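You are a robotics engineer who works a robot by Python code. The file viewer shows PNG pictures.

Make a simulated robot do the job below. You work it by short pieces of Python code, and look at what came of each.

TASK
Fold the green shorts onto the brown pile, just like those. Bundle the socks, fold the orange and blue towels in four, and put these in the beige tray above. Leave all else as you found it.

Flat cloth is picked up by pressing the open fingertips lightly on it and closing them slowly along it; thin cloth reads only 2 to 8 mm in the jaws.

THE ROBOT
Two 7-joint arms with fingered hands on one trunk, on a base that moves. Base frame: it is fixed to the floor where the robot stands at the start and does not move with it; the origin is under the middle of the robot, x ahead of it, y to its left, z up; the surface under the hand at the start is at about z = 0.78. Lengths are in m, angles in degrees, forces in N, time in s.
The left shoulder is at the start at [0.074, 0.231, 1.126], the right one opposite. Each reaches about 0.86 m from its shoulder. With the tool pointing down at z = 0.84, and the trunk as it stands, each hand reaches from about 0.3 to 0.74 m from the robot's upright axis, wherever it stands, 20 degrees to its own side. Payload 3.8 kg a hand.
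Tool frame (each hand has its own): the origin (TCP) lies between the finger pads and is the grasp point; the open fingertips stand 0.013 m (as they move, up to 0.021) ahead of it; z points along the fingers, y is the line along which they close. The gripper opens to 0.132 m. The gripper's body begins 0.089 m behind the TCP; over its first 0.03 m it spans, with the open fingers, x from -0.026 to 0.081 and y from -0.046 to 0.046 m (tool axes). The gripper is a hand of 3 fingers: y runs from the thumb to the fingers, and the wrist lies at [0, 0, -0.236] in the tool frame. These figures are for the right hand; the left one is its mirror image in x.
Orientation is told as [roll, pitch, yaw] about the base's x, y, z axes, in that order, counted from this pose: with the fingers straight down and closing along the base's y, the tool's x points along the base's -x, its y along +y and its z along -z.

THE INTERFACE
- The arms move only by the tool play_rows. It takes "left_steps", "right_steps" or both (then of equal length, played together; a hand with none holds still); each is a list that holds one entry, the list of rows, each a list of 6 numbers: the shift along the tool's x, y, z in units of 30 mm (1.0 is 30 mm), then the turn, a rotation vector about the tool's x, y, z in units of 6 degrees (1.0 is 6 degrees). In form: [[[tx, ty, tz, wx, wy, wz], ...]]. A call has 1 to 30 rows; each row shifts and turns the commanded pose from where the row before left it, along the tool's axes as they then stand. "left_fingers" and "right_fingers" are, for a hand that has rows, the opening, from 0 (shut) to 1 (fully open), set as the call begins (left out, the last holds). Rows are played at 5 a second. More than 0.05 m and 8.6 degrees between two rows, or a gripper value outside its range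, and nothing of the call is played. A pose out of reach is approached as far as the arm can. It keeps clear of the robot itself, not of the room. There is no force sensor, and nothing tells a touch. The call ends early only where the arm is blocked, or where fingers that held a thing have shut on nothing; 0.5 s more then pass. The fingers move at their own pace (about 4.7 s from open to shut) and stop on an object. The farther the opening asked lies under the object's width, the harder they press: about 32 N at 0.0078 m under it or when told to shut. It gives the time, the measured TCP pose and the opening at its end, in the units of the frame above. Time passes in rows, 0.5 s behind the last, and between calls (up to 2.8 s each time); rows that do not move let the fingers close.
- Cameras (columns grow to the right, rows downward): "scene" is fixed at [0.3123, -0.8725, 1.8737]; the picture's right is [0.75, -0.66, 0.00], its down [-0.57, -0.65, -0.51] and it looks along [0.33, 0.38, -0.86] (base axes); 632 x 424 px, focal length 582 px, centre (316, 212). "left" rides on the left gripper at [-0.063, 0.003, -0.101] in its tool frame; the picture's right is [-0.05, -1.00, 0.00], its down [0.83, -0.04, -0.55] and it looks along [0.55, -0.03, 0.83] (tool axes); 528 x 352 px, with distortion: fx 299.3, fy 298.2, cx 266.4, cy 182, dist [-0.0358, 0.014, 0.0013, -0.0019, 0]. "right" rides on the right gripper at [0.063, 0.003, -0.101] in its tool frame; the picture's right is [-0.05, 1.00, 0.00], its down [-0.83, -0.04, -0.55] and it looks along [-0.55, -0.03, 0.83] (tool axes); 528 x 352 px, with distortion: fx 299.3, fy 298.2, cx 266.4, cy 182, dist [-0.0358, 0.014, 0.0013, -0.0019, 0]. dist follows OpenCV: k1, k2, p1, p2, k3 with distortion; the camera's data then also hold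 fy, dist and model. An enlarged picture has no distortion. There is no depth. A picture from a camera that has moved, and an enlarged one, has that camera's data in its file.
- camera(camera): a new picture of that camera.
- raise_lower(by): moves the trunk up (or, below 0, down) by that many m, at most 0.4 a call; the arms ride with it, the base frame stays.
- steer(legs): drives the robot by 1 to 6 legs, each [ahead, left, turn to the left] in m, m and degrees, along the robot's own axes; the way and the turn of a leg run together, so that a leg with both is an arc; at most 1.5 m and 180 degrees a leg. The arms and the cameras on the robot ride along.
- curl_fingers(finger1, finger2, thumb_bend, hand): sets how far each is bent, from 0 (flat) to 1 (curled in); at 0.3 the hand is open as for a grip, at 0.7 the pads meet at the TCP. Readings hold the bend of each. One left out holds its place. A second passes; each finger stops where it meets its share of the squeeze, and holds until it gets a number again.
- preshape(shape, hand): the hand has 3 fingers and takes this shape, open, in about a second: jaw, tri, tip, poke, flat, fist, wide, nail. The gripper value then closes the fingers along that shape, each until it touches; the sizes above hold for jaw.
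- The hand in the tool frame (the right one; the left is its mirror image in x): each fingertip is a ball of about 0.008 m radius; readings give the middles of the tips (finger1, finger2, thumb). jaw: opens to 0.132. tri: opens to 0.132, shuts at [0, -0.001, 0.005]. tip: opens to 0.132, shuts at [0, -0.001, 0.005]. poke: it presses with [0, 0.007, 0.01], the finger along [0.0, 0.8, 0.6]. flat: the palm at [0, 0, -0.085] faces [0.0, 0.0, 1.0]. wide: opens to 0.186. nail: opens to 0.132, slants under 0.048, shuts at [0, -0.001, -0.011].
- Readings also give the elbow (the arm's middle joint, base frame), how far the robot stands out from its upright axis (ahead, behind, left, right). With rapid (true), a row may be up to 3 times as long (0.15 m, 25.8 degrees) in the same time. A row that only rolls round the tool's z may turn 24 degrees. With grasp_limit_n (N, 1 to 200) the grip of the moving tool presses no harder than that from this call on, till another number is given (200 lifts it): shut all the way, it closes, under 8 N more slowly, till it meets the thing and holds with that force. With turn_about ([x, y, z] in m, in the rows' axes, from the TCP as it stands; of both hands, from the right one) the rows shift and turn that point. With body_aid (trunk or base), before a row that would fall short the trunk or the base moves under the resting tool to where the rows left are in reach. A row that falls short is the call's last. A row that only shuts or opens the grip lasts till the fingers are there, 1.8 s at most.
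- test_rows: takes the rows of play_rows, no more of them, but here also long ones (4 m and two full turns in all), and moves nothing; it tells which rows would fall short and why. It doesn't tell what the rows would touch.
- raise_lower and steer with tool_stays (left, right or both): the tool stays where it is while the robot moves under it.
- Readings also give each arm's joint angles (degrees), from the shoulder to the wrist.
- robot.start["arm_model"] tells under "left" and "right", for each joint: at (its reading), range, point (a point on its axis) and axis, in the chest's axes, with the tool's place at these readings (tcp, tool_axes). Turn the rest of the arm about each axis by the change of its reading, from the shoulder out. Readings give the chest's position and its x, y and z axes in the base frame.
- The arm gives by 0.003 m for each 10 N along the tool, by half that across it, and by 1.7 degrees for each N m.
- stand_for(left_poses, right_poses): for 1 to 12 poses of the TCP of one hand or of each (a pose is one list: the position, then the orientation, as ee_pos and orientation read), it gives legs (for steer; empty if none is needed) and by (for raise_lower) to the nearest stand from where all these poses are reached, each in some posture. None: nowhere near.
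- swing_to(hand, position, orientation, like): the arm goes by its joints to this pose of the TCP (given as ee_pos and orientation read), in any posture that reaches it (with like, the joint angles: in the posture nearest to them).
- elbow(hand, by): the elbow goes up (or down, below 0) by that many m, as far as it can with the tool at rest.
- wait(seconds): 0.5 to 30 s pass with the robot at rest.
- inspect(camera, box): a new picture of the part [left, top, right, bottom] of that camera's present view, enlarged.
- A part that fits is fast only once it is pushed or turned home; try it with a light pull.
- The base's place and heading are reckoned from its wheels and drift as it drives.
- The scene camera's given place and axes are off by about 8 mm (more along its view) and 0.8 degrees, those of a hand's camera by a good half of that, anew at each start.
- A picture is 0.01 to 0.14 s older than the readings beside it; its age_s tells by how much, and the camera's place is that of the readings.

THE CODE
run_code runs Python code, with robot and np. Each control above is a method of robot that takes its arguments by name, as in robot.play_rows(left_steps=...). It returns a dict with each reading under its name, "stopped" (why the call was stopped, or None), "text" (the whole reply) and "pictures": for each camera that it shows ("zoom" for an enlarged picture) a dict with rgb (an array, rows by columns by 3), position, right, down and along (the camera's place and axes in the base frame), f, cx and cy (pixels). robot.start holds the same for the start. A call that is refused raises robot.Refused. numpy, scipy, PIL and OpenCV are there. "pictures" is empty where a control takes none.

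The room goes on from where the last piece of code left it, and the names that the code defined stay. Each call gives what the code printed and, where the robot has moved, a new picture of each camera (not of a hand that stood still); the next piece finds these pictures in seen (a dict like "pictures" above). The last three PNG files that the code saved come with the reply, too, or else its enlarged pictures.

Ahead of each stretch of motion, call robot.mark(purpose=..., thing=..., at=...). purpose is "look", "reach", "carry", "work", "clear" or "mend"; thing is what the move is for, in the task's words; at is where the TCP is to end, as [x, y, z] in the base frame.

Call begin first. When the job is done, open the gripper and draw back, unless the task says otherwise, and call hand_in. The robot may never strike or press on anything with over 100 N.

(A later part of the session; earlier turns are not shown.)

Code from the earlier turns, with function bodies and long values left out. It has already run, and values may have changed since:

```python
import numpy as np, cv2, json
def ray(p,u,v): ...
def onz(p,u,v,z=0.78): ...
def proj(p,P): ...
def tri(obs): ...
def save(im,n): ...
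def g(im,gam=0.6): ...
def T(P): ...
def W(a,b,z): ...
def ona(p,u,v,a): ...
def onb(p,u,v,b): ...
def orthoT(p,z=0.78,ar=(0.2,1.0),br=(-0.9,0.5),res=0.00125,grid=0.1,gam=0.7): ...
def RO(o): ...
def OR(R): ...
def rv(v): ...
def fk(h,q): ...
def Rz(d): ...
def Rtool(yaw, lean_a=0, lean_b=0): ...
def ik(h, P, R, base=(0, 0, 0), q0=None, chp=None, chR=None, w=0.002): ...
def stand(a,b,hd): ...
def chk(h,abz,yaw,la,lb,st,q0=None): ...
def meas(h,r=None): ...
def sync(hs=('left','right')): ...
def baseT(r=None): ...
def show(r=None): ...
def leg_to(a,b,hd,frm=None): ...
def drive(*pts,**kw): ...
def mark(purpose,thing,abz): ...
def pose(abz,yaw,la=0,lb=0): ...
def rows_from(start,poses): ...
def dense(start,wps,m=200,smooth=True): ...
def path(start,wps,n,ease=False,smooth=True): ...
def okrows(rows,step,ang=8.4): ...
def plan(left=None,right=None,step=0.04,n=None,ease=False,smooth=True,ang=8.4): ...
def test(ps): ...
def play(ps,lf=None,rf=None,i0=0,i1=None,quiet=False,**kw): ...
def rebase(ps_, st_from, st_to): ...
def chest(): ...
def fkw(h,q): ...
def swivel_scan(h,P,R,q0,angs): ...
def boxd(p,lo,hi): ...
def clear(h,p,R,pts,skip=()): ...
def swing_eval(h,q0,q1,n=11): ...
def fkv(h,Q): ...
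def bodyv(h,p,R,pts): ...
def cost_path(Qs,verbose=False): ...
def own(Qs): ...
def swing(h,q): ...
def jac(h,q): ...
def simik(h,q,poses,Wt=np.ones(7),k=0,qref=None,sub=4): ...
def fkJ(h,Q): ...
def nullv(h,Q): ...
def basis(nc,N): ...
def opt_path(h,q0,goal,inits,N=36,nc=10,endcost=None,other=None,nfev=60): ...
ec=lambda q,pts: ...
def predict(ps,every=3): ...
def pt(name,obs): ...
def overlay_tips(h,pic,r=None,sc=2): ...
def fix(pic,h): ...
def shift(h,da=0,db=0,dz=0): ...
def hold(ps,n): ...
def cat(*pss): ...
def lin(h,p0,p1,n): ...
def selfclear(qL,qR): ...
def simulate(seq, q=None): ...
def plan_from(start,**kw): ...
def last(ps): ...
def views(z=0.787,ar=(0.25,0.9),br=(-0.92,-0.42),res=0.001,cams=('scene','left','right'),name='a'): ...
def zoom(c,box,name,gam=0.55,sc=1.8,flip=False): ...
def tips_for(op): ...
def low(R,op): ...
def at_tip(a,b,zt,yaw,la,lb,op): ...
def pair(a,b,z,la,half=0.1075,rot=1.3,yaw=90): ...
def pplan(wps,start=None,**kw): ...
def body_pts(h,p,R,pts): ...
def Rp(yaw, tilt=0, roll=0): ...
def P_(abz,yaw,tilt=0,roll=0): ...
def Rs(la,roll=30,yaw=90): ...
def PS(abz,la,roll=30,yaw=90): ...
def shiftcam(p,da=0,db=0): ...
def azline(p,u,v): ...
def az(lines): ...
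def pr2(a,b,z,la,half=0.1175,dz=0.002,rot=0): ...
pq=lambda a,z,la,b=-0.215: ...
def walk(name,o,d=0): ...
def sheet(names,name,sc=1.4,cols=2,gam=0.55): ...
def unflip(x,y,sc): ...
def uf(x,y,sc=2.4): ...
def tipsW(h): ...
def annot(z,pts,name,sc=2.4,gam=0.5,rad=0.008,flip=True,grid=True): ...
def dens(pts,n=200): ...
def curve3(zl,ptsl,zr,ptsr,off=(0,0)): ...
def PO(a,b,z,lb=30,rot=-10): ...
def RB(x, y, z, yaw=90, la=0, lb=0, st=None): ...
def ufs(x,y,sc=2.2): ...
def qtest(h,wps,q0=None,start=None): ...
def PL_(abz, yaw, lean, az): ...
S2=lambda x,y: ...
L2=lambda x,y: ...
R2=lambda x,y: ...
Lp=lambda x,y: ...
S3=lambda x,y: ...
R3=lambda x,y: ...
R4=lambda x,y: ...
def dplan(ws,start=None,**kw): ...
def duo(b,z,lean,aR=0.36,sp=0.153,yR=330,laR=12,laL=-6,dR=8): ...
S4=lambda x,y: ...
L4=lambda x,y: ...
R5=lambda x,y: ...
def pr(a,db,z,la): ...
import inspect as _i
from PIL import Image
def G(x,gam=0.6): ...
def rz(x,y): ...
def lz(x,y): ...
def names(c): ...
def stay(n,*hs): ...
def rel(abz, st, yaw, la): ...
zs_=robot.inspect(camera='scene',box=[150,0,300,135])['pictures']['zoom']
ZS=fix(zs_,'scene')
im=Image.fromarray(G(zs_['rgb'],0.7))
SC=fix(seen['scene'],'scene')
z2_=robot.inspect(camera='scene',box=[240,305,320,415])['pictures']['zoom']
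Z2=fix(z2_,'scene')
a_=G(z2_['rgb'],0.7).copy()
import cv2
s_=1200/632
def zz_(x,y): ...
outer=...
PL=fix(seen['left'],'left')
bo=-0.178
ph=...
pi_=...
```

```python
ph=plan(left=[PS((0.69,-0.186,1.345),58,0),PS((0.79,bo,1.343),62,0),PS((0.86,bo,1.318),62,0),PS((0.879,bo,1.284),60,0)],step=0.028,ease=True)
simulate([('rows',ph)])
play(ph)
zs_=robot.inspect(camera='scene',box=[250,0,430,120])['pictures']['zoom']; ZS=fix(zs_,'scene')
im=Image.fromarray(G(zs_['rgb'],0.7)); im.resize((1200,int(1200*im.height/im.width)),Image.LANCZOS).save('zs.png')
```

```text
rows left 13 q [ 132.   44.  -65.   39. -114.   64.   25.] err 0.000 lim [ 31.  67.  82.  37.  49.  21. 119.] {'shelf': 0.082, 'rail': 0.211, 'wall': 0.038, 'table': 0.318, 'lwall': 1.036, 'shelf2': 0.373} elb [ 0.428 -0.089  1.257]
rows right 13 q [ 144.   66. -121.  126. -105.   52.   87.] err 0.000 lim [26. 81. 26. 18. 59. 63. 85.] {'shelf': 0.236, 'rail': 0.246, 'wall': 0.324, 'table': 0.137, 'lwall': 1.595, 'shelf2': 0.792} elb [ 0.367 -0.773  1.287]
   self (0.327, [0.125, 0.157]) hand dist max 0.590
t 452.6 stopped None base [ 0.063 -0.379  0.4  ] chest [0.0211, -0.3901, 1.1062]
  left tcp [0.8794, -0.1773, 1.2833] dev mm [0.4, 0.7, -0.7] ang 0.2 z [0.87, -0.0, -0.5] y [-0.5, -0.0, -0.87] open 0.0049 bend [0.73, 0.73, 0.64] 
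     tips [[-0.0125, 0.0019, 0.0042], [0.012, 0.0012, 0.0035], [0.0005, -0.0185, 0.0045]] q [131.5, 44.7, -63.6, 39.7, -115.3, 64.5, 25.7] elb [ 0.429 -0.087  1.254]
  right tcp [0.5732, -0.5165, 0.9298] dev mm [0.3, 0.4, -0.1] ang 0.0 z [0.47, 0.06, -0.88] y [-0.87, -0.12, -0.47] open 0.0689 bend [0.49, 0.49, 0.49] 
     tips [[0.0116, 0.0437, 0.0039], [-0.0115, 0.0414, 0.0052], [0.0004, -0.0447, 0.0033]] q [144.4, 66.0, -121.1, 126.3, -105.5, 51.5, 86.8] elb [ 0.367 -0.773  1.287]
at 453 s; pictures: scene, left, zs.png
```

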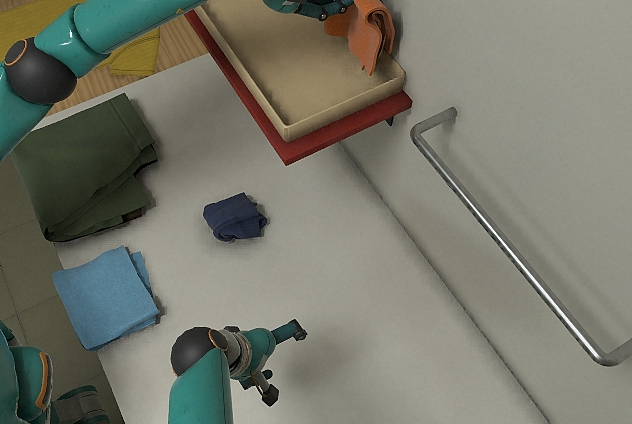

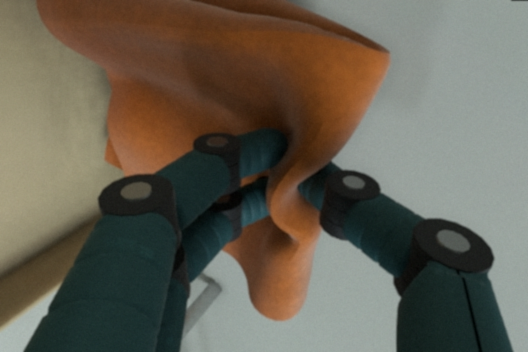

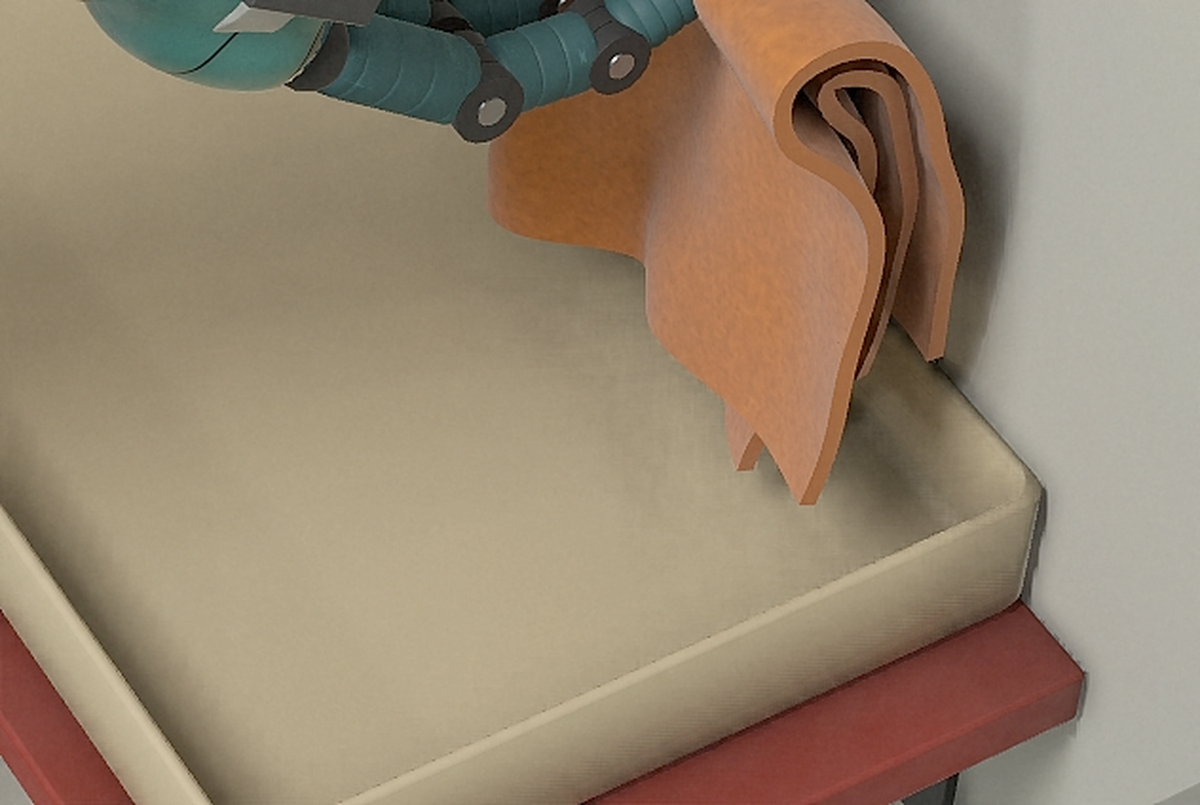

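```python
print(T(onb(ZS,*zz_(808,503),-0.235)),T(onb(ZS,*zz_(935,358),-0.24)),T(onb(ZS,*zz_(500,222),-0.135)))
pi_=plan(left=[PS((0.864,bo,1.258),55,0),PS((0.84,bo,1.24),49,0),PS((0.815,bo,1.217),43,0),PS((0.796,bo,1.197),40,0),PS((0.786,bo,1.185),38,0)],step=0.014,ease=True)
print(len(pi_['left']))
play(pi_)
zs_=robot.inspect(camera='scene',box=[235,0,425,130])['pictures']['zoom']; ZS=fix(zs_,'scene')
im=Image.fromarray(G(zs_['rgb'],0.7)); im.resize((1200,int(1200*im.height/im.width)),Image.LANCZOS).save('zs.png')
```

```text
[ 0.913 -0.235  1.13 ] [ 0.944 -0.24   1.17 ] [ 0.88  -0.135  1.16 ]
13
t 456.5 stopped None base [ 0.063 -0.379  0.4  ] chest [0.0209, -0.3902, 1.1063]
  left tcp [0.7861, -0.1777, 1.1848] dev mm [0.1, 0.3, -0.2] ang 0.2 z [0.61, -0.0, -0.79] y [-0.79, 0.0, -0.61] open 0.0046 bend [0.72, 0.72, 0.64] 
     tips [[-0.0126, 0.0025, 0.0049], [0.0123, 0.0016, 0.0052], [-0.0006, -0.017, 0.0031]] q [125.7, 54.4, -62.7, 62.6, -105.3, 86.3, 35.1] elb [ 0.421 -0.029  1.233]
  right tcp [0.5731, -0.5166, 0.9299] dev mm [0.3, 0.3, 0.0] ang 0.0 z [0.47, 0.06, -0.88] y [-0.87, -0.12, -0.47] open 0.0689 bend [0.49, 0.49, 0.49] 
     tips [[0.0116, 0.0437, 0.0039], [-0.0115, 0.0414, 0.0052], [0.0004, -0.0447, 0.0033]] q [144.4, 66.0, -121.1, 126.3, -105.5, 51.5, 86.8] elb [ 0.367 -0.773  1.287]
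at 456 s; pictures: scene, left, zs.png
```

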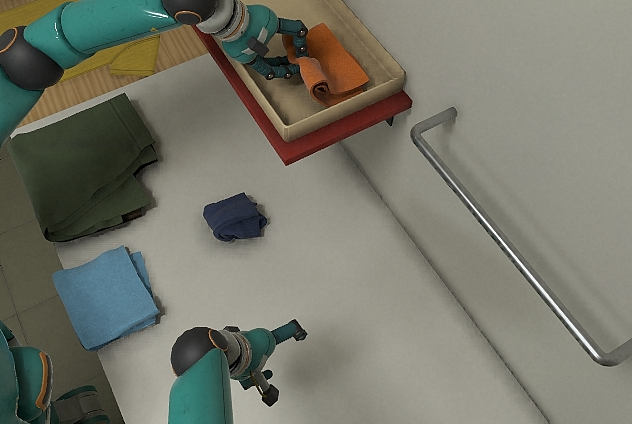

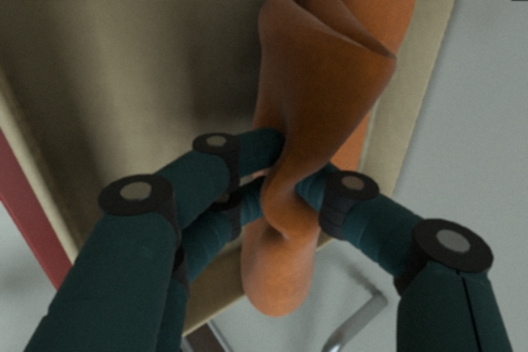

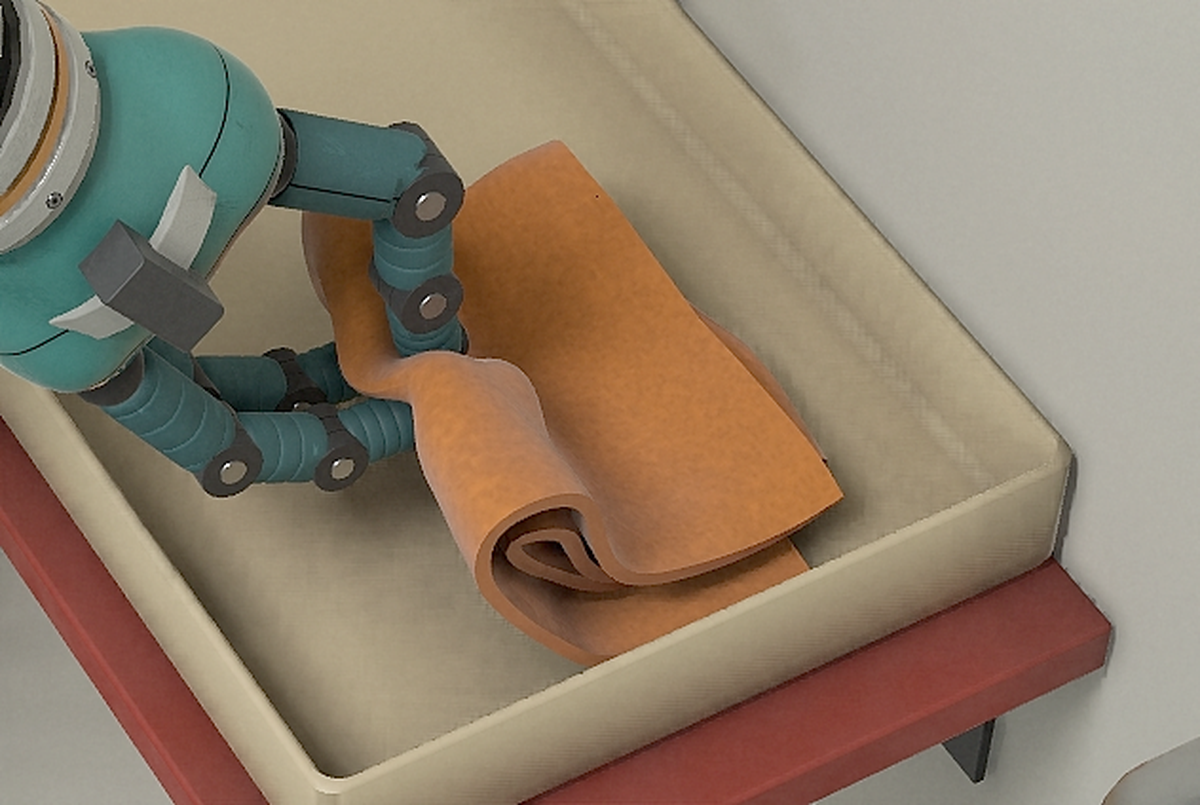

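```python
print('top far corners',T(onz(ZS,*zz_(843,497),1.145)),T(onz(ZS,*zz_(560,140),1.15)),'bottom',T(onz(ZS,*zz_(808,570),1.13)))
zA=robot.inspect(camera='scene',box=[190,180,285,252])['pictures']['zoom']; ZA=fix(zA,'scene')
zB=robot.inspect(camera='right',box=[205,250,335,352])['pictures']['zoom']; ZB=fix(zB,'right')
Image.fromarray(G(zA['rgb'],0.5)).resize((1264,848),Image.LANCZOS).save('zA.png')
im=Image.fromarray(G(zB['rgb'],0.5)[::-1,::-1]); im.resize((im.width*2,im.height*2),Image.LANCZOS).save('zB.png')
print(zB['rgb'].shape)
views(z=0.81,ar=(0.5,0.76),br=(-0.32,-0.06),res=0.0005,cams=('scene',),name='a')
```

```text
top far corners [ 0.895 -0.253  1.145] [ 0.897 -0.101  1.15 ] bottom [ 0.881 -0.26   1.13 ]
(354, 528, 3)
at 456 s; pictures: zA.png, zB.png, a.png
```

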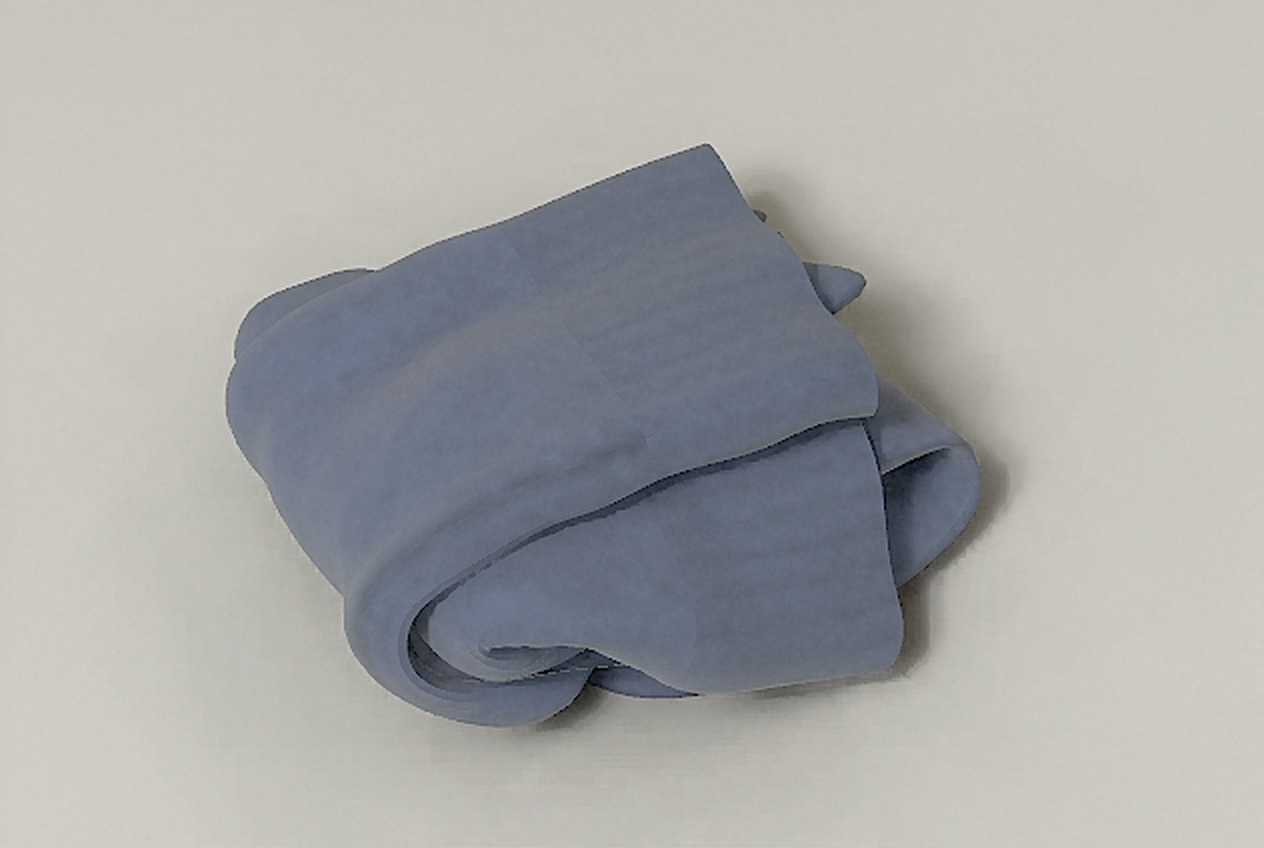

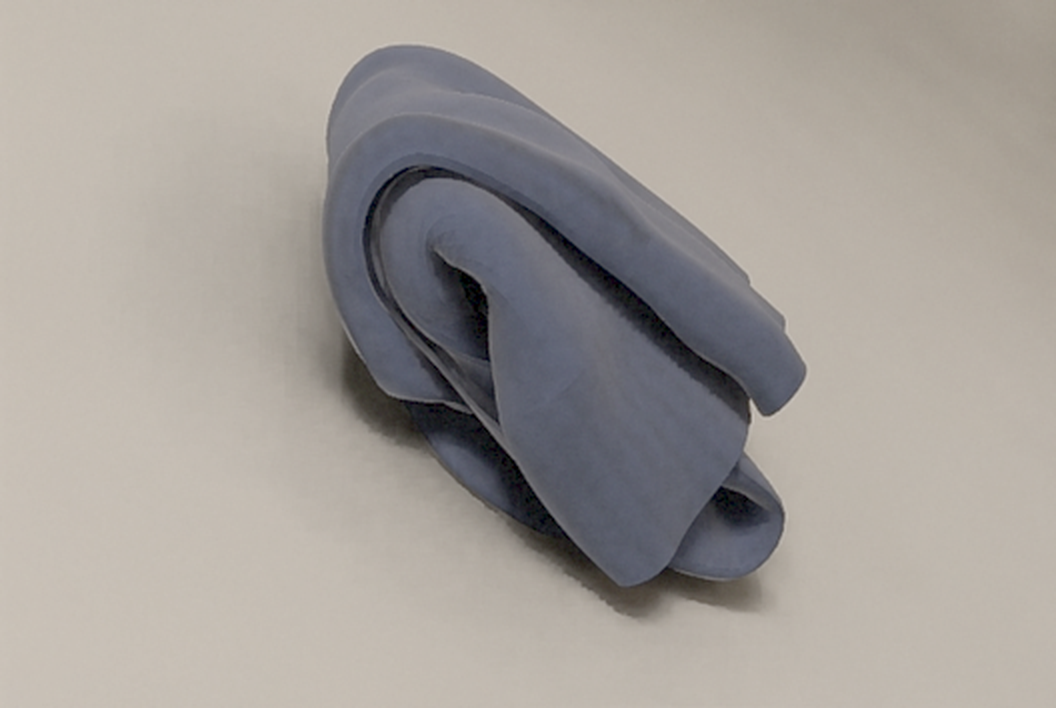

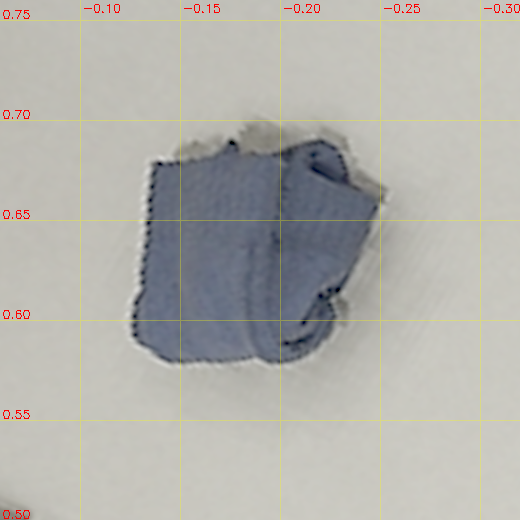

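```python
cands={}
def scan(n_,o_,d=0):
    if isinstance(o_,dict):
        if 'rgb' in o_ and 'along' in o_: cands[n_]=o_
        elif d<2:
            for k_,v_ in o_.items(): scan(n_+'.'+str(k_),v_,d+1)
for n_,o_ in list(globals().items()):
    if n_ not in('cands','__builtins__'): scan(n_,o_)
ids=set(); hits=[]
for n_,o_ in cands.items():
    if id(o_['rgb']) in ids: continue
    ids.add(id(o_['rgb']))
    try:
        Hh,Ww=o_['rgb'].shape[:2]
        for P in [(0.715,0.2,1.15),(0.93,0.2,1.165)]:
            d=W(*P)-np.array(o_['position']); zc=d@np.array(o_['along'])
            if zc<=0.02: continue
            u=o_['cx']+o_['f']*(d@np.array(o_['right']))/zc; v=o_['cy']+o_['f']*(d@np.array(o_['down']))/zc
            if -10<u<Ww+10 and -10<v<Hh+10: hits.append((n_,P,int(u),int(v)))
    except Exception as e_: pass
print(len(ids)); print(hits)
```

```text
97
[('Z0.left2', (0.715, 0.2, 1.15), 340, 140), ('Z0.left2', (0.93, 0.2, 1.165), 167, 200), ('Z0.tray', (0.715, 0.2, 1.15), 296, 296), ('Z0.tray', (0.93, 0.2, 1.165), 236, 233), ('P3.right', (0.715, 0.2, 1.15), 254, 163), ('P3.right', (0.93, 0.2, 1.165), 175, 190)]
at 456 s; pictures: none, as the robot has not moved
```

```python
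show()
outs=[]
for n_ in ('Z0.tray','Z0.left2','P3.right'):
    o_=cands[n_]; print(n_,o_['rgb'].shape,T(np.array(o_['position'])),o_['f'],[k for k in o_ if k!='rgb'])
    a_=cv2.resize(G(o_['rgb'],0.55),None,fx=2.2,fy=2.2,interpolation=cv2.INTER_CUBIC)
    for bb,col in ((0.15,(255,0,0)),(0.20,(0,255,0)),(0.25,(0,0,255))):
        for P in [(0.715,bb,1.165),(0.715,bb,1.122),(0.82,bb,1.165),(0.94,bb,1.165)]:
            u,v=proj(o_,W(*P)); cv2.circle(a_,(int(u*2.2),int(v*2.2)),4,col,-1)
    Image.fromarray(a_).save('t_'+n_.replace('.','_')+'.png')
```

```text
t 456.5 stopped None base [ 0.063 -0.379  0.4  ] chest [0.0209, -0.3902, 1.1063]
  left tcp [0.7861, -0.1777, 1.1848] dev mm [0.1, 0.3, -0.2] ang 0.2 z [0.61, -0.0, -0.79] y [-0.79, 0.0, -0.61] open 0.0046 bend [0.72, 0.72, 0.64] 
     tips [[-0.0126, 0.0025, 0.0049], [0.0123, 0.0016, 0.0052], [-0.0006, -0.017, 0.0031]] q [125.7, 54.4, -62.7, 62.6, -105.3, 86.3, 35.1] elb [ 0.421 -0.029  1.233]
  right tcp [0.5731, -0.5166, 0.9299] dev mm [0.3, 0.3, 0.0] ang 0.0 z [0.47, 0.06, -0.88] y [-0.87, -0.12, -0.47] open 0.0689 bend [0.49, 0.49, 0.49] 
     tips [[0.0116, 0.0437, 0.0039], [-0.0115, 0.0414, 0.0052], [0.0004, -0.0447, 0.0033]] q [144.4, 66.0, -121.1, 126.3, -105.5, 51.5, 86.8] elb [ 0.367 -0.773  1.287]
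Z0.tray (354, 528, 3) [ 0.342 -0.493  1.41 ] 384.7 ['position', 'right', 'down', 'along', 'f', 'cx', 'cy', 'age_s']
Z0.left2 (354, 528, 3) [ 0.695 -0.563  1.057] 655.2 ['position', 'right', 'down', 'along', 'f', 'cx', 'cy', 'age_s']
P3.right (352, 528, 3) [ 0.695 -0.563  1.057] 299.3 ['position', 'right', 'down', 'along', 'f', 'cx', 'cy', 'fy', 'dist', 'model', 'age_s']
at 456 s; pictures: t_Z0_tray.png, t_Z0_left2.png, t_P3_right.png
```

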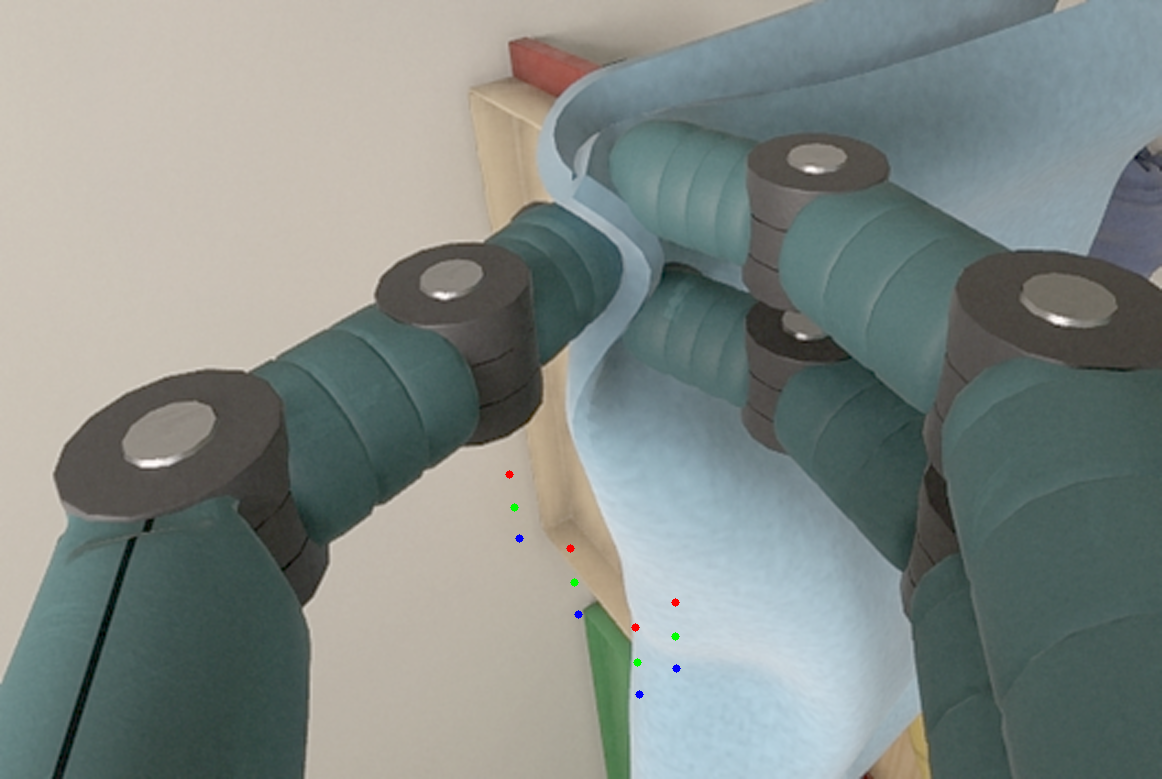

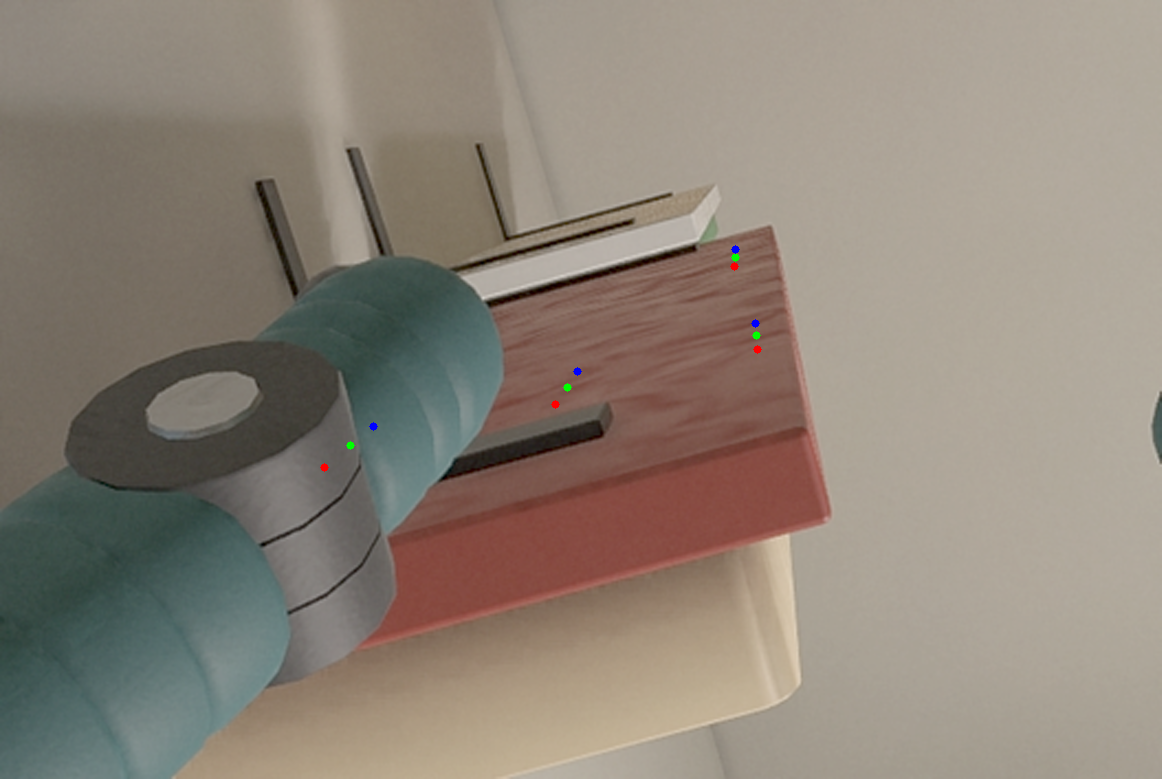

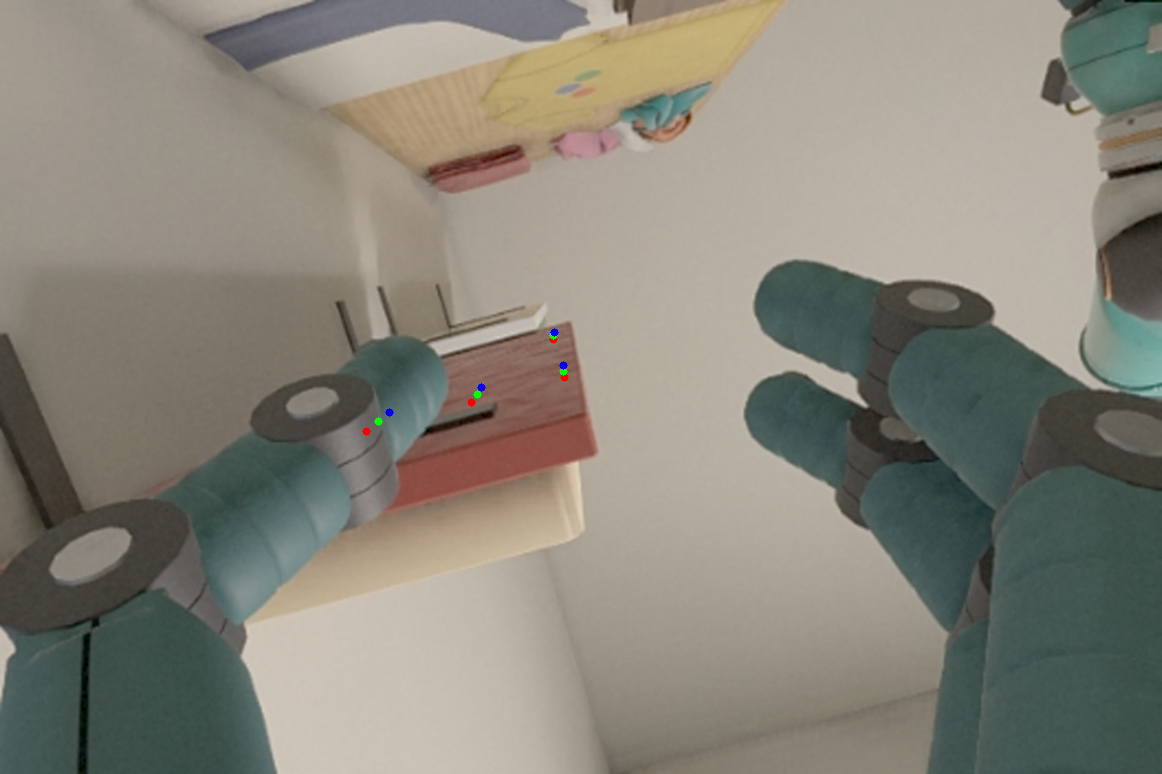

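```python
o_=cands['Z0.tray']
for nm,(x,y) in dict(back_right=(470,90),back_left=(541,530),left_rim=(630,638),shelf_back_right_top=(510,42),green=(584,610)).items():
    print(nm,'z1.165',T(onz(o_,x/2.2,y/2.2,1.165)),'a.943',T(ona(o_,x/2.2,y/2.2,0.943)))
o2=fix(dict(o_),'right')
for nm,(x,y) in dict(back_right=(470,90),back_left=(541,530),left_rim=(630,638)).items():
    print('fixed',nm,T(onz(o2,x/2.2,y/2.2,1.165)),T(ona(o2,x/2.2,y/2.2,0.943)))
```

```text
back_right z1.165 [ 0.896 -0.28   1.165] a.943 [ 0.943 -0.262  1.144]
back_left z1.165 [0.881 0.181 1.165] a.943 [0.943 0.258 1.137]
left_rim z1.165 [0.725 0.177 1.165] a.943 [0.943 0.557 1.026]
shelf_back_right_top z1.165 [ 0.823 -0.332  1.165] a.943 [ 0.943 -0.292  1.104]
green z1.165 [0.806 0.228 1.165] a.943 [0.943 0.439 1.093]
fixed back_right [ 0.902 -0.279  1.165] [ 0.943 -0.264  1.147]
fixed back_left [0.886 0.185 1.165] [0.943 0.255 1.139]
fixed left_rim [0.73  0.181 1.165] [0.943 0.553 1.029]
at 456 s; pictures: none, as the robot has not moved
```

```python
pj=plan(left=[PS((0.768,bo,1.200),38,0),PS((0.742,bo,1.224),38,0)],n=7,ease=True)
pk=plan_from(last(pj),left=[PS((0.69,bo,1.25),36,0),pose((0.615,bo,1.21),68,28),pose((0.585,-0.175,1.07),30,20),pose((0.60,-0.172,0.89),0,20)],step=0.035,ease=True)
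print(len(pk['left']))
simulate([('rows',pj),('rows',pk)]); test(cat(pj,pk)) if len(pk['left'])<=23 else None
for p in pk['left']: print(np.round(T(p[0]),3),end=' ')
```

```text
17
rows left 7 q [ 129.   58.  -61.   70. -103.   93.   39.] err 0.000 lim [ 41.  78.  84.  62.  59.  22. 133.] {'shelf': 0.006, 'rail': 0.214, 'wall': 0.126, 'table': 0.316, 'lwall': 1.08, 'shelf2': 0.364} elb [ 0.405 -0.012  1.252]
rows right 7 q [ 144.   66. -121.  126. -105.   52.   87.] err 0.000 lim [26. 81. 26. 18. 59. 63. 85.] {'shelf': 0.236, 'rail': 0.246, 'wall': 0.324, 'table': 0.137, 'lwall': 1.595, 'shelf2': 0.792} elb [ 0.368 -0.773  1.287]
   self (0.347, [0.145, 0.157]) hand dist max 0.480
rows left 17 q [  96.   72.  -69.  116. -106.   79.  -22.] err 0.000 lim [ 38.  72.  78.  27.  58.   9. 130.] {'shelf': 0.054, 'rail': 0.245, 'wall': 0.184, 'table': 0.097, 'lwall': 0.981, 'shelf2': 0.326} elb [0.369 0.086 1.128]
rows right 17 q [ 144.   66. -121.  126. -105.   52.   87.] err 0.000 lim [26. 81. 26. 18. 59. 63. 85.] {'shelf': 0.236, 'rail': 0.246, 'wall': 0.324, 'table': 0.137, 'lwall': 1.595, 'shelf2': 0.792} elb [ 0.368 -0.773  1.287]
   self (0.242, [0.151, 0.157]) hand dist max 0.482
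24 rows: every row is in reach
left fingertips at the last pose, as now bent (base frame): [[0.57, -0.284, 0.889], [0.547, -0.279, 0.881], [0.554, -0.3, 0.887]]
[ 0.723 -0.178  1.237] [ 0.7   -0.178  1.248] [ 0.679 -0.178  1.249] [ 0.655 -0.178  1.242] [ 0.632 -0.178  1.229] [ 0.616 -0.178  1.212] [ 0.606 -0.178  1.192] [ 0.598 -0.177  1.168] [ 0.591 -0.177  1.138] [ 0.587 -0.176  1.107] [ 0.585 -0.175  1.074] [ 0.585 -0.174  1.04 ] [ 0.587 -0.174  1.006] [ 0.59  -0.173  0.972] [ 0.593 -0.173  0.94 ] [ 0.597 -0.172  0.913] [ 0.6   -0.172  0.89 ]
at 456 s; pictures: scene
```

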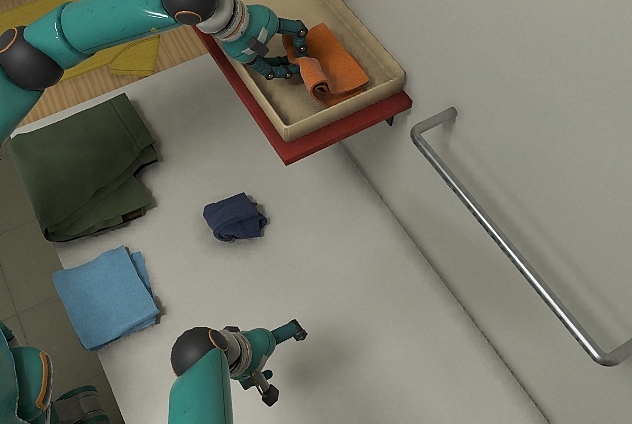

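```python
mark('clear','orange towel',(0.742,bo,1.224))
play(cat(stay(2,'left'),pj),lf=0.042)
zs_=robot.inspect(camera='scene',box=[235,0,425,130])['pictures']['zoom']; ZS=fix(zs_,'scene')
im=Image.fromarray(G(zs_['rgb'],0.7)); im.resize((1200,int(1200*im.height/im.width)),Image.LANCZOS).save('zs.png')
```

```text
t 459.4 stopped None base [ 0.063 -0.379  0.4  ] chest [0.0209, -0.3902, 1.1063]
  left tcp [0.7419, -0.1776, 1.2236] dev mm [-0.1, 0.4, -0.4] ang 0.2 z [0.61, -0.0, -0.79] y [-0.79, 0.0, -0.61] open 0.043 bend [0.57, 0.57, 0.57] 
     tips [[-0.0125, 0.0292, 0.005], [0.0115, 0.0288, 0.0046], [0.0001, -0.0294, 0.0039]] q [128.9, 58.6, -60.9, 70.4, -103.1, 92.6, 38.9] elb [ 0.405 -0.012  1.251]
  right tcp [0.5731, -0.5166, 0.9298] dev mm [0.3, 0.3, -0.1] ang 0.0 z [0.47, 0.06, -0.88] y [-0.87, -0.12, -0.47] open 0.0689 bend [0.49, 0.49, 0.49] 
     tips [[0.0116, 0.0437, 0.0039], [-0.0115, 0.0414, 0.0052], [0.0004, -0.0447, 0.0033]] q [144.4, 66.0, -121.1, 126.3, -105.5, 51.5, 86.8] elb [ 0.367 -0.773  1.287]
at 459 s; pictures: scene, left, zs.png
```

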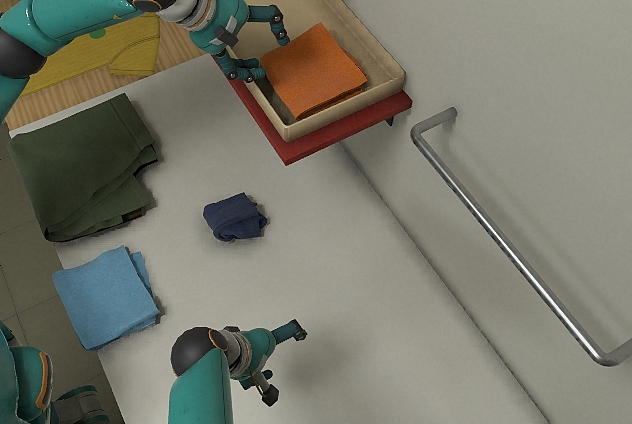

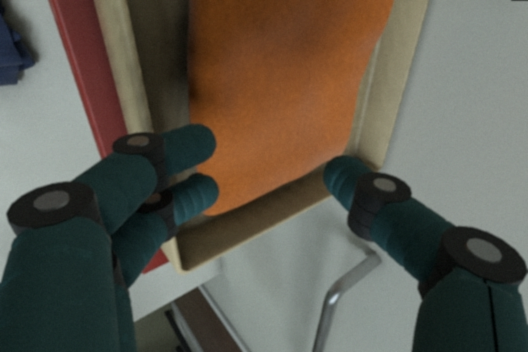

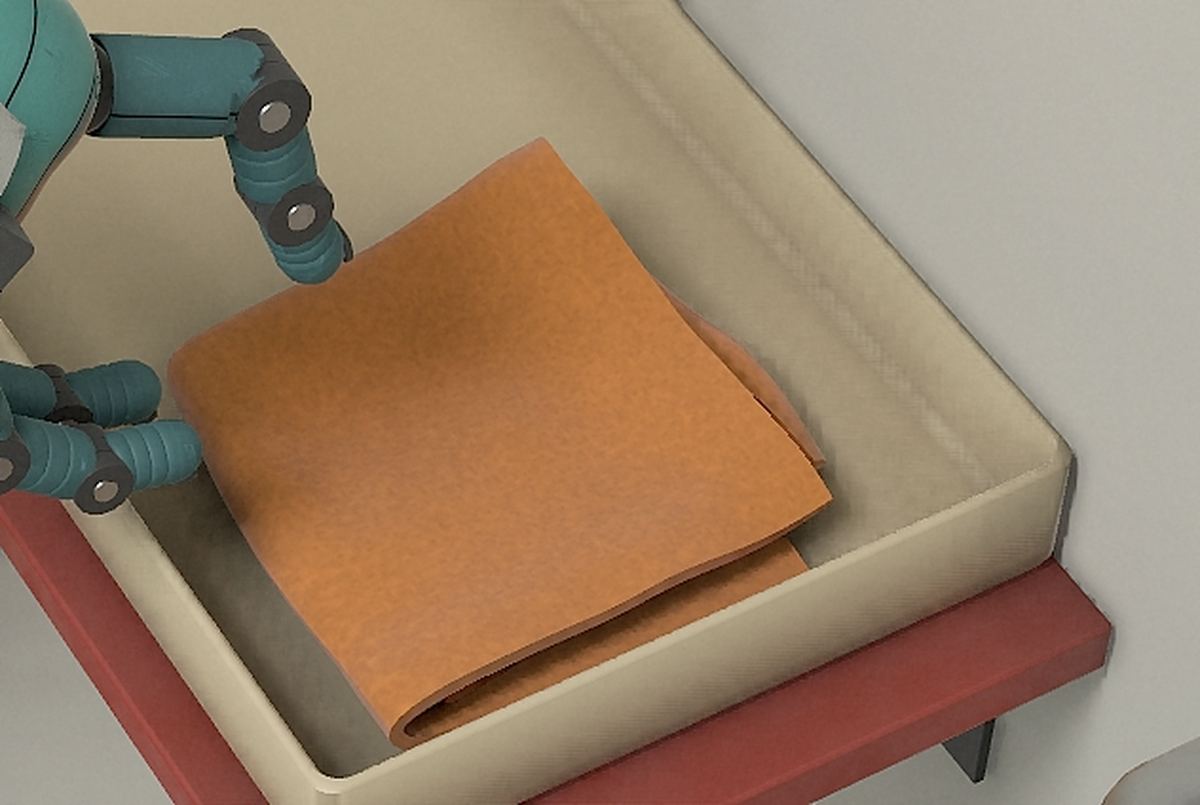

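```python
for nm,(x,y,z) in dict(fl=(543,138,1.152),fr=(832,497,1.143),nl=(170,365,1.155),nr=(395,735,1.143)).items(): print(nm,T(onz(ZS,*zz_(x,y),z)))
mark('reach','socks',(0.62,-0.172,0.797))
play(pk,lf=0.125)
```

```text
fl [ 0.892 -0.1    1.152]
fr [ 0.894 -0.25   1.143]
nl [ 0.757 -0.127  1.155]
nr [ 0.751 -0.262  1.143]
t 463.1 stopped None base [ 0.063 -0.379  0.4  ] chest [0.0211, -0.3902, 1.1062]
  left tcp [0.601, -0.1717, 0.8886] dev mm [1.0, 0.3, -1.4] ang 0.1 z [0.34, 0.0, -0.94] y [-0.0, 1.0, 0.0] open 0.1232 bend [0.32, 0.32, 0.33] 
     tips [[-0.0123, 0.0694, 0.0049], [0.0119, 0.0702, 0.0043], [-0.0003, -0.0714, 0.0041]] q [98.3, 72.8, -71.2, 115.6, -105.9, 77.5, -22.0] elb [0.369 0.085 1.134]
  right tcp [0.5732, -0.5165, 0.9299] dev mm [0.3, 0.4, 0.0] ang 0.0 z [0.47, 0.06, -0.88] y [-0.87, -0.12, -0.47] open 0.0689 bend [0.49, 0.49, 0.49] 
     tips [[0.0116, 0.0437, 0.0039], [-0.0115, 0.0414, 0.0052], [0.0004, -0.0447, 0.0033]] q [144.5, 66.0, -121.1, 126.3, -105.5, 51.5, 86.8] elb [ 0.367 -0.773  1.287]
at 463 s; pictures: scene, left
```

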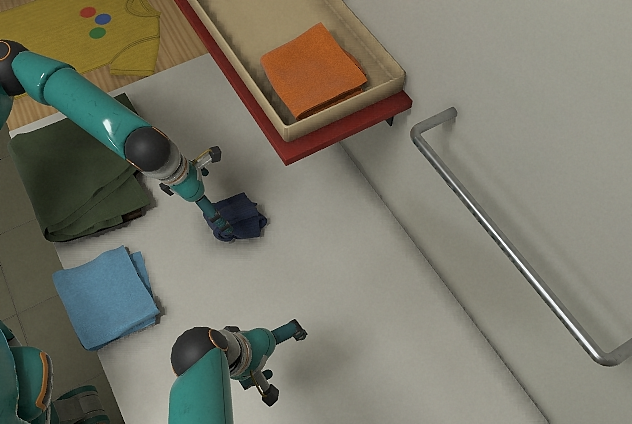

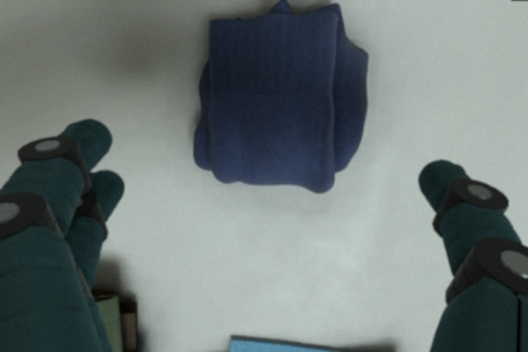

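```python
PL=fix(seen['left'],'left')
for nm,(u,v,z) in dict(left_low=(194,150,0.80),left_top=(210,100,0.81),top_far_left=(210,20,0.81),right_top=(333,100,0.82),right_cuff=(368,55,0.785),right_near=(345,170,0.80),near=(260,186,0.81),far=(337,4,0.795)).items():
    print(nm,T(onz(PL,u,v,z)))
zB=robot.inspect(camera='left',box=[150,0,410,200])['pictures']['zoom']
im=Image.fromarray(G(zB['rgb'],0.5)); im.resize((im.width*2,im.height*2),Image.LANCZOS).save('zB.png')
```

```text
left_low [ 0.598 -0.124  0.8  ]
left_top [ 0.632 -0.136  0.81 ]
top_far_left [ 0.678 -0.136  0.81 ]
right_top [ 0.635 -0.211  0.82 ]
right_cuff [ 0.668 -0.241  0.785]
right_near [ 0.589 -0.229  0.8  ]
near [ 0.577 -0.17   0.81 ]
far [ 0.696 -0.214  0.795]
at 463 s; pictures: zB.png
```

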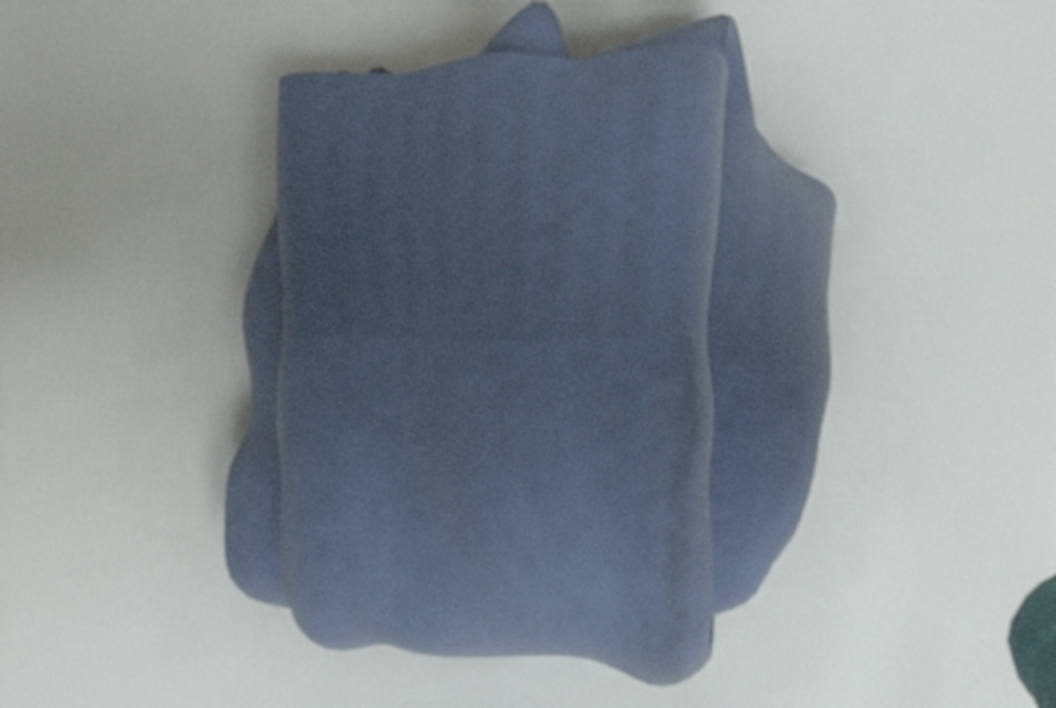

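```python
def PT(abz,yaw,la,tilt=0):
    p,R=pose(abz,yaw,la); return (p,R@rv([np.radians(tilt),0,0]))
q_=PT((0.618,-0.181,0.7945),0,12,-1)
for t_ in ([-0.012,0.074,0.005],[0.012,0.074,0.005],[0,-0.075,0.004]): print(T(q_[0]+q_[1]@np.array(t_)))
pm=plan(left=[PT((0.61,-0.18,0.845),0,15,-0.5),q_],step=0.018,ease=True); print(len(pm['left']))
simulate([('rows',pm)])
```

```text
[ 0.631 -0.107  0.793]
[ 0.607 -0.107  0.788]
[ 0.619 -0.256  0.789]
7
rows left 7 q [  93.   63.  -76.  101. -107.   74.  -27.] err 0.000 lim [ 72.  75.  71.  30.  57.  38. 145.] {'shelf': 0.1, 'rail': 0.281, 'wall': 0.25, 'table': 0.001, 'lwall': 0.987, 'shelf2': 0.322} elb [0.398 0.052 1.086]
rows right 7 q [ 145.   66. -121.  126. -105.   52.   87.] err 0.000 lim [25. 81. 26. 18. 59. 63. 85.] {'shelf': 0.236, 'rail': 0.246, 'wall': 0.324, 'table': 0.137, 'lwall': 1.595, 'shelf2': 0.792} elb [ 0.368 -0.773  1.287]
   self (0.245, [0.169, 0.157]) hand dist max 0.365
at 463 s; pictures: none, as the robot has not moved
```

```python
q_=PT((0.618,-0.181,0.7935),0,12,-1)
pm=plan(left=[PT((0.61,-0.18,0.845),0,15,-0.5),q_],step=0.018,ease=True)
play(pm,lf=0.1319,quiet=True)
play(stay(15,'left'),lf=0.045,grasp_limit_n=12)
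zA=robot.inspect(camera='scene',box=[185,170,290,252])['pictures']['zoom']
Image.fromarray(G(zA['rgb'],0.5)).resize((1264,848),Image.LANCZOS).save('zA.png')
```

```text
t 469.8 stopped None base [ 0.063 -0.379  0.4  ] chest [0.0203, -0.3901, 1.1064]
  left tcp [0.6187, -0.18, 0.7971] dev mm [0.7, 1.0, 3.6] ang 0.6 z [0.21, 0.03, -0.98] y [-0.0, 1.0, 0.03] open 0.0353 bend [0.65, 0.58, 0.58] 
     tips [[-0.0113, 0.0166, 0.0055], [0.012, 0.0283, 0.0047], [0.0003, -0.0279, 0.0039]] q [93.5, 62.5, -76.5, 101.2, -106.6, 74.2, -27.3] elb [0.398 0.051 1.089]
  right tcp [0.5726, -0.5166, 0.9301] dev mm [-0.3, 0.3, 0.2] ang 0.1 z [0.47, 0.06, -0.88] y [-0.87, -0.12, -0.47] open 0.0689 bend [0.49, 0.49, 0.49] 
     tips [[0.0116, 0.0437, 0.0039], [-0.0115, 0.0414, 0.0052], [0.0004, -0.0447, 0.0033]] q [144.4, 66.0, -121.1, 126.2, -105.5, 51.5, 86.8] elb [ 0.367 -0.773  1.288]
at 470 s; pictures: scene, left, zA.png
```

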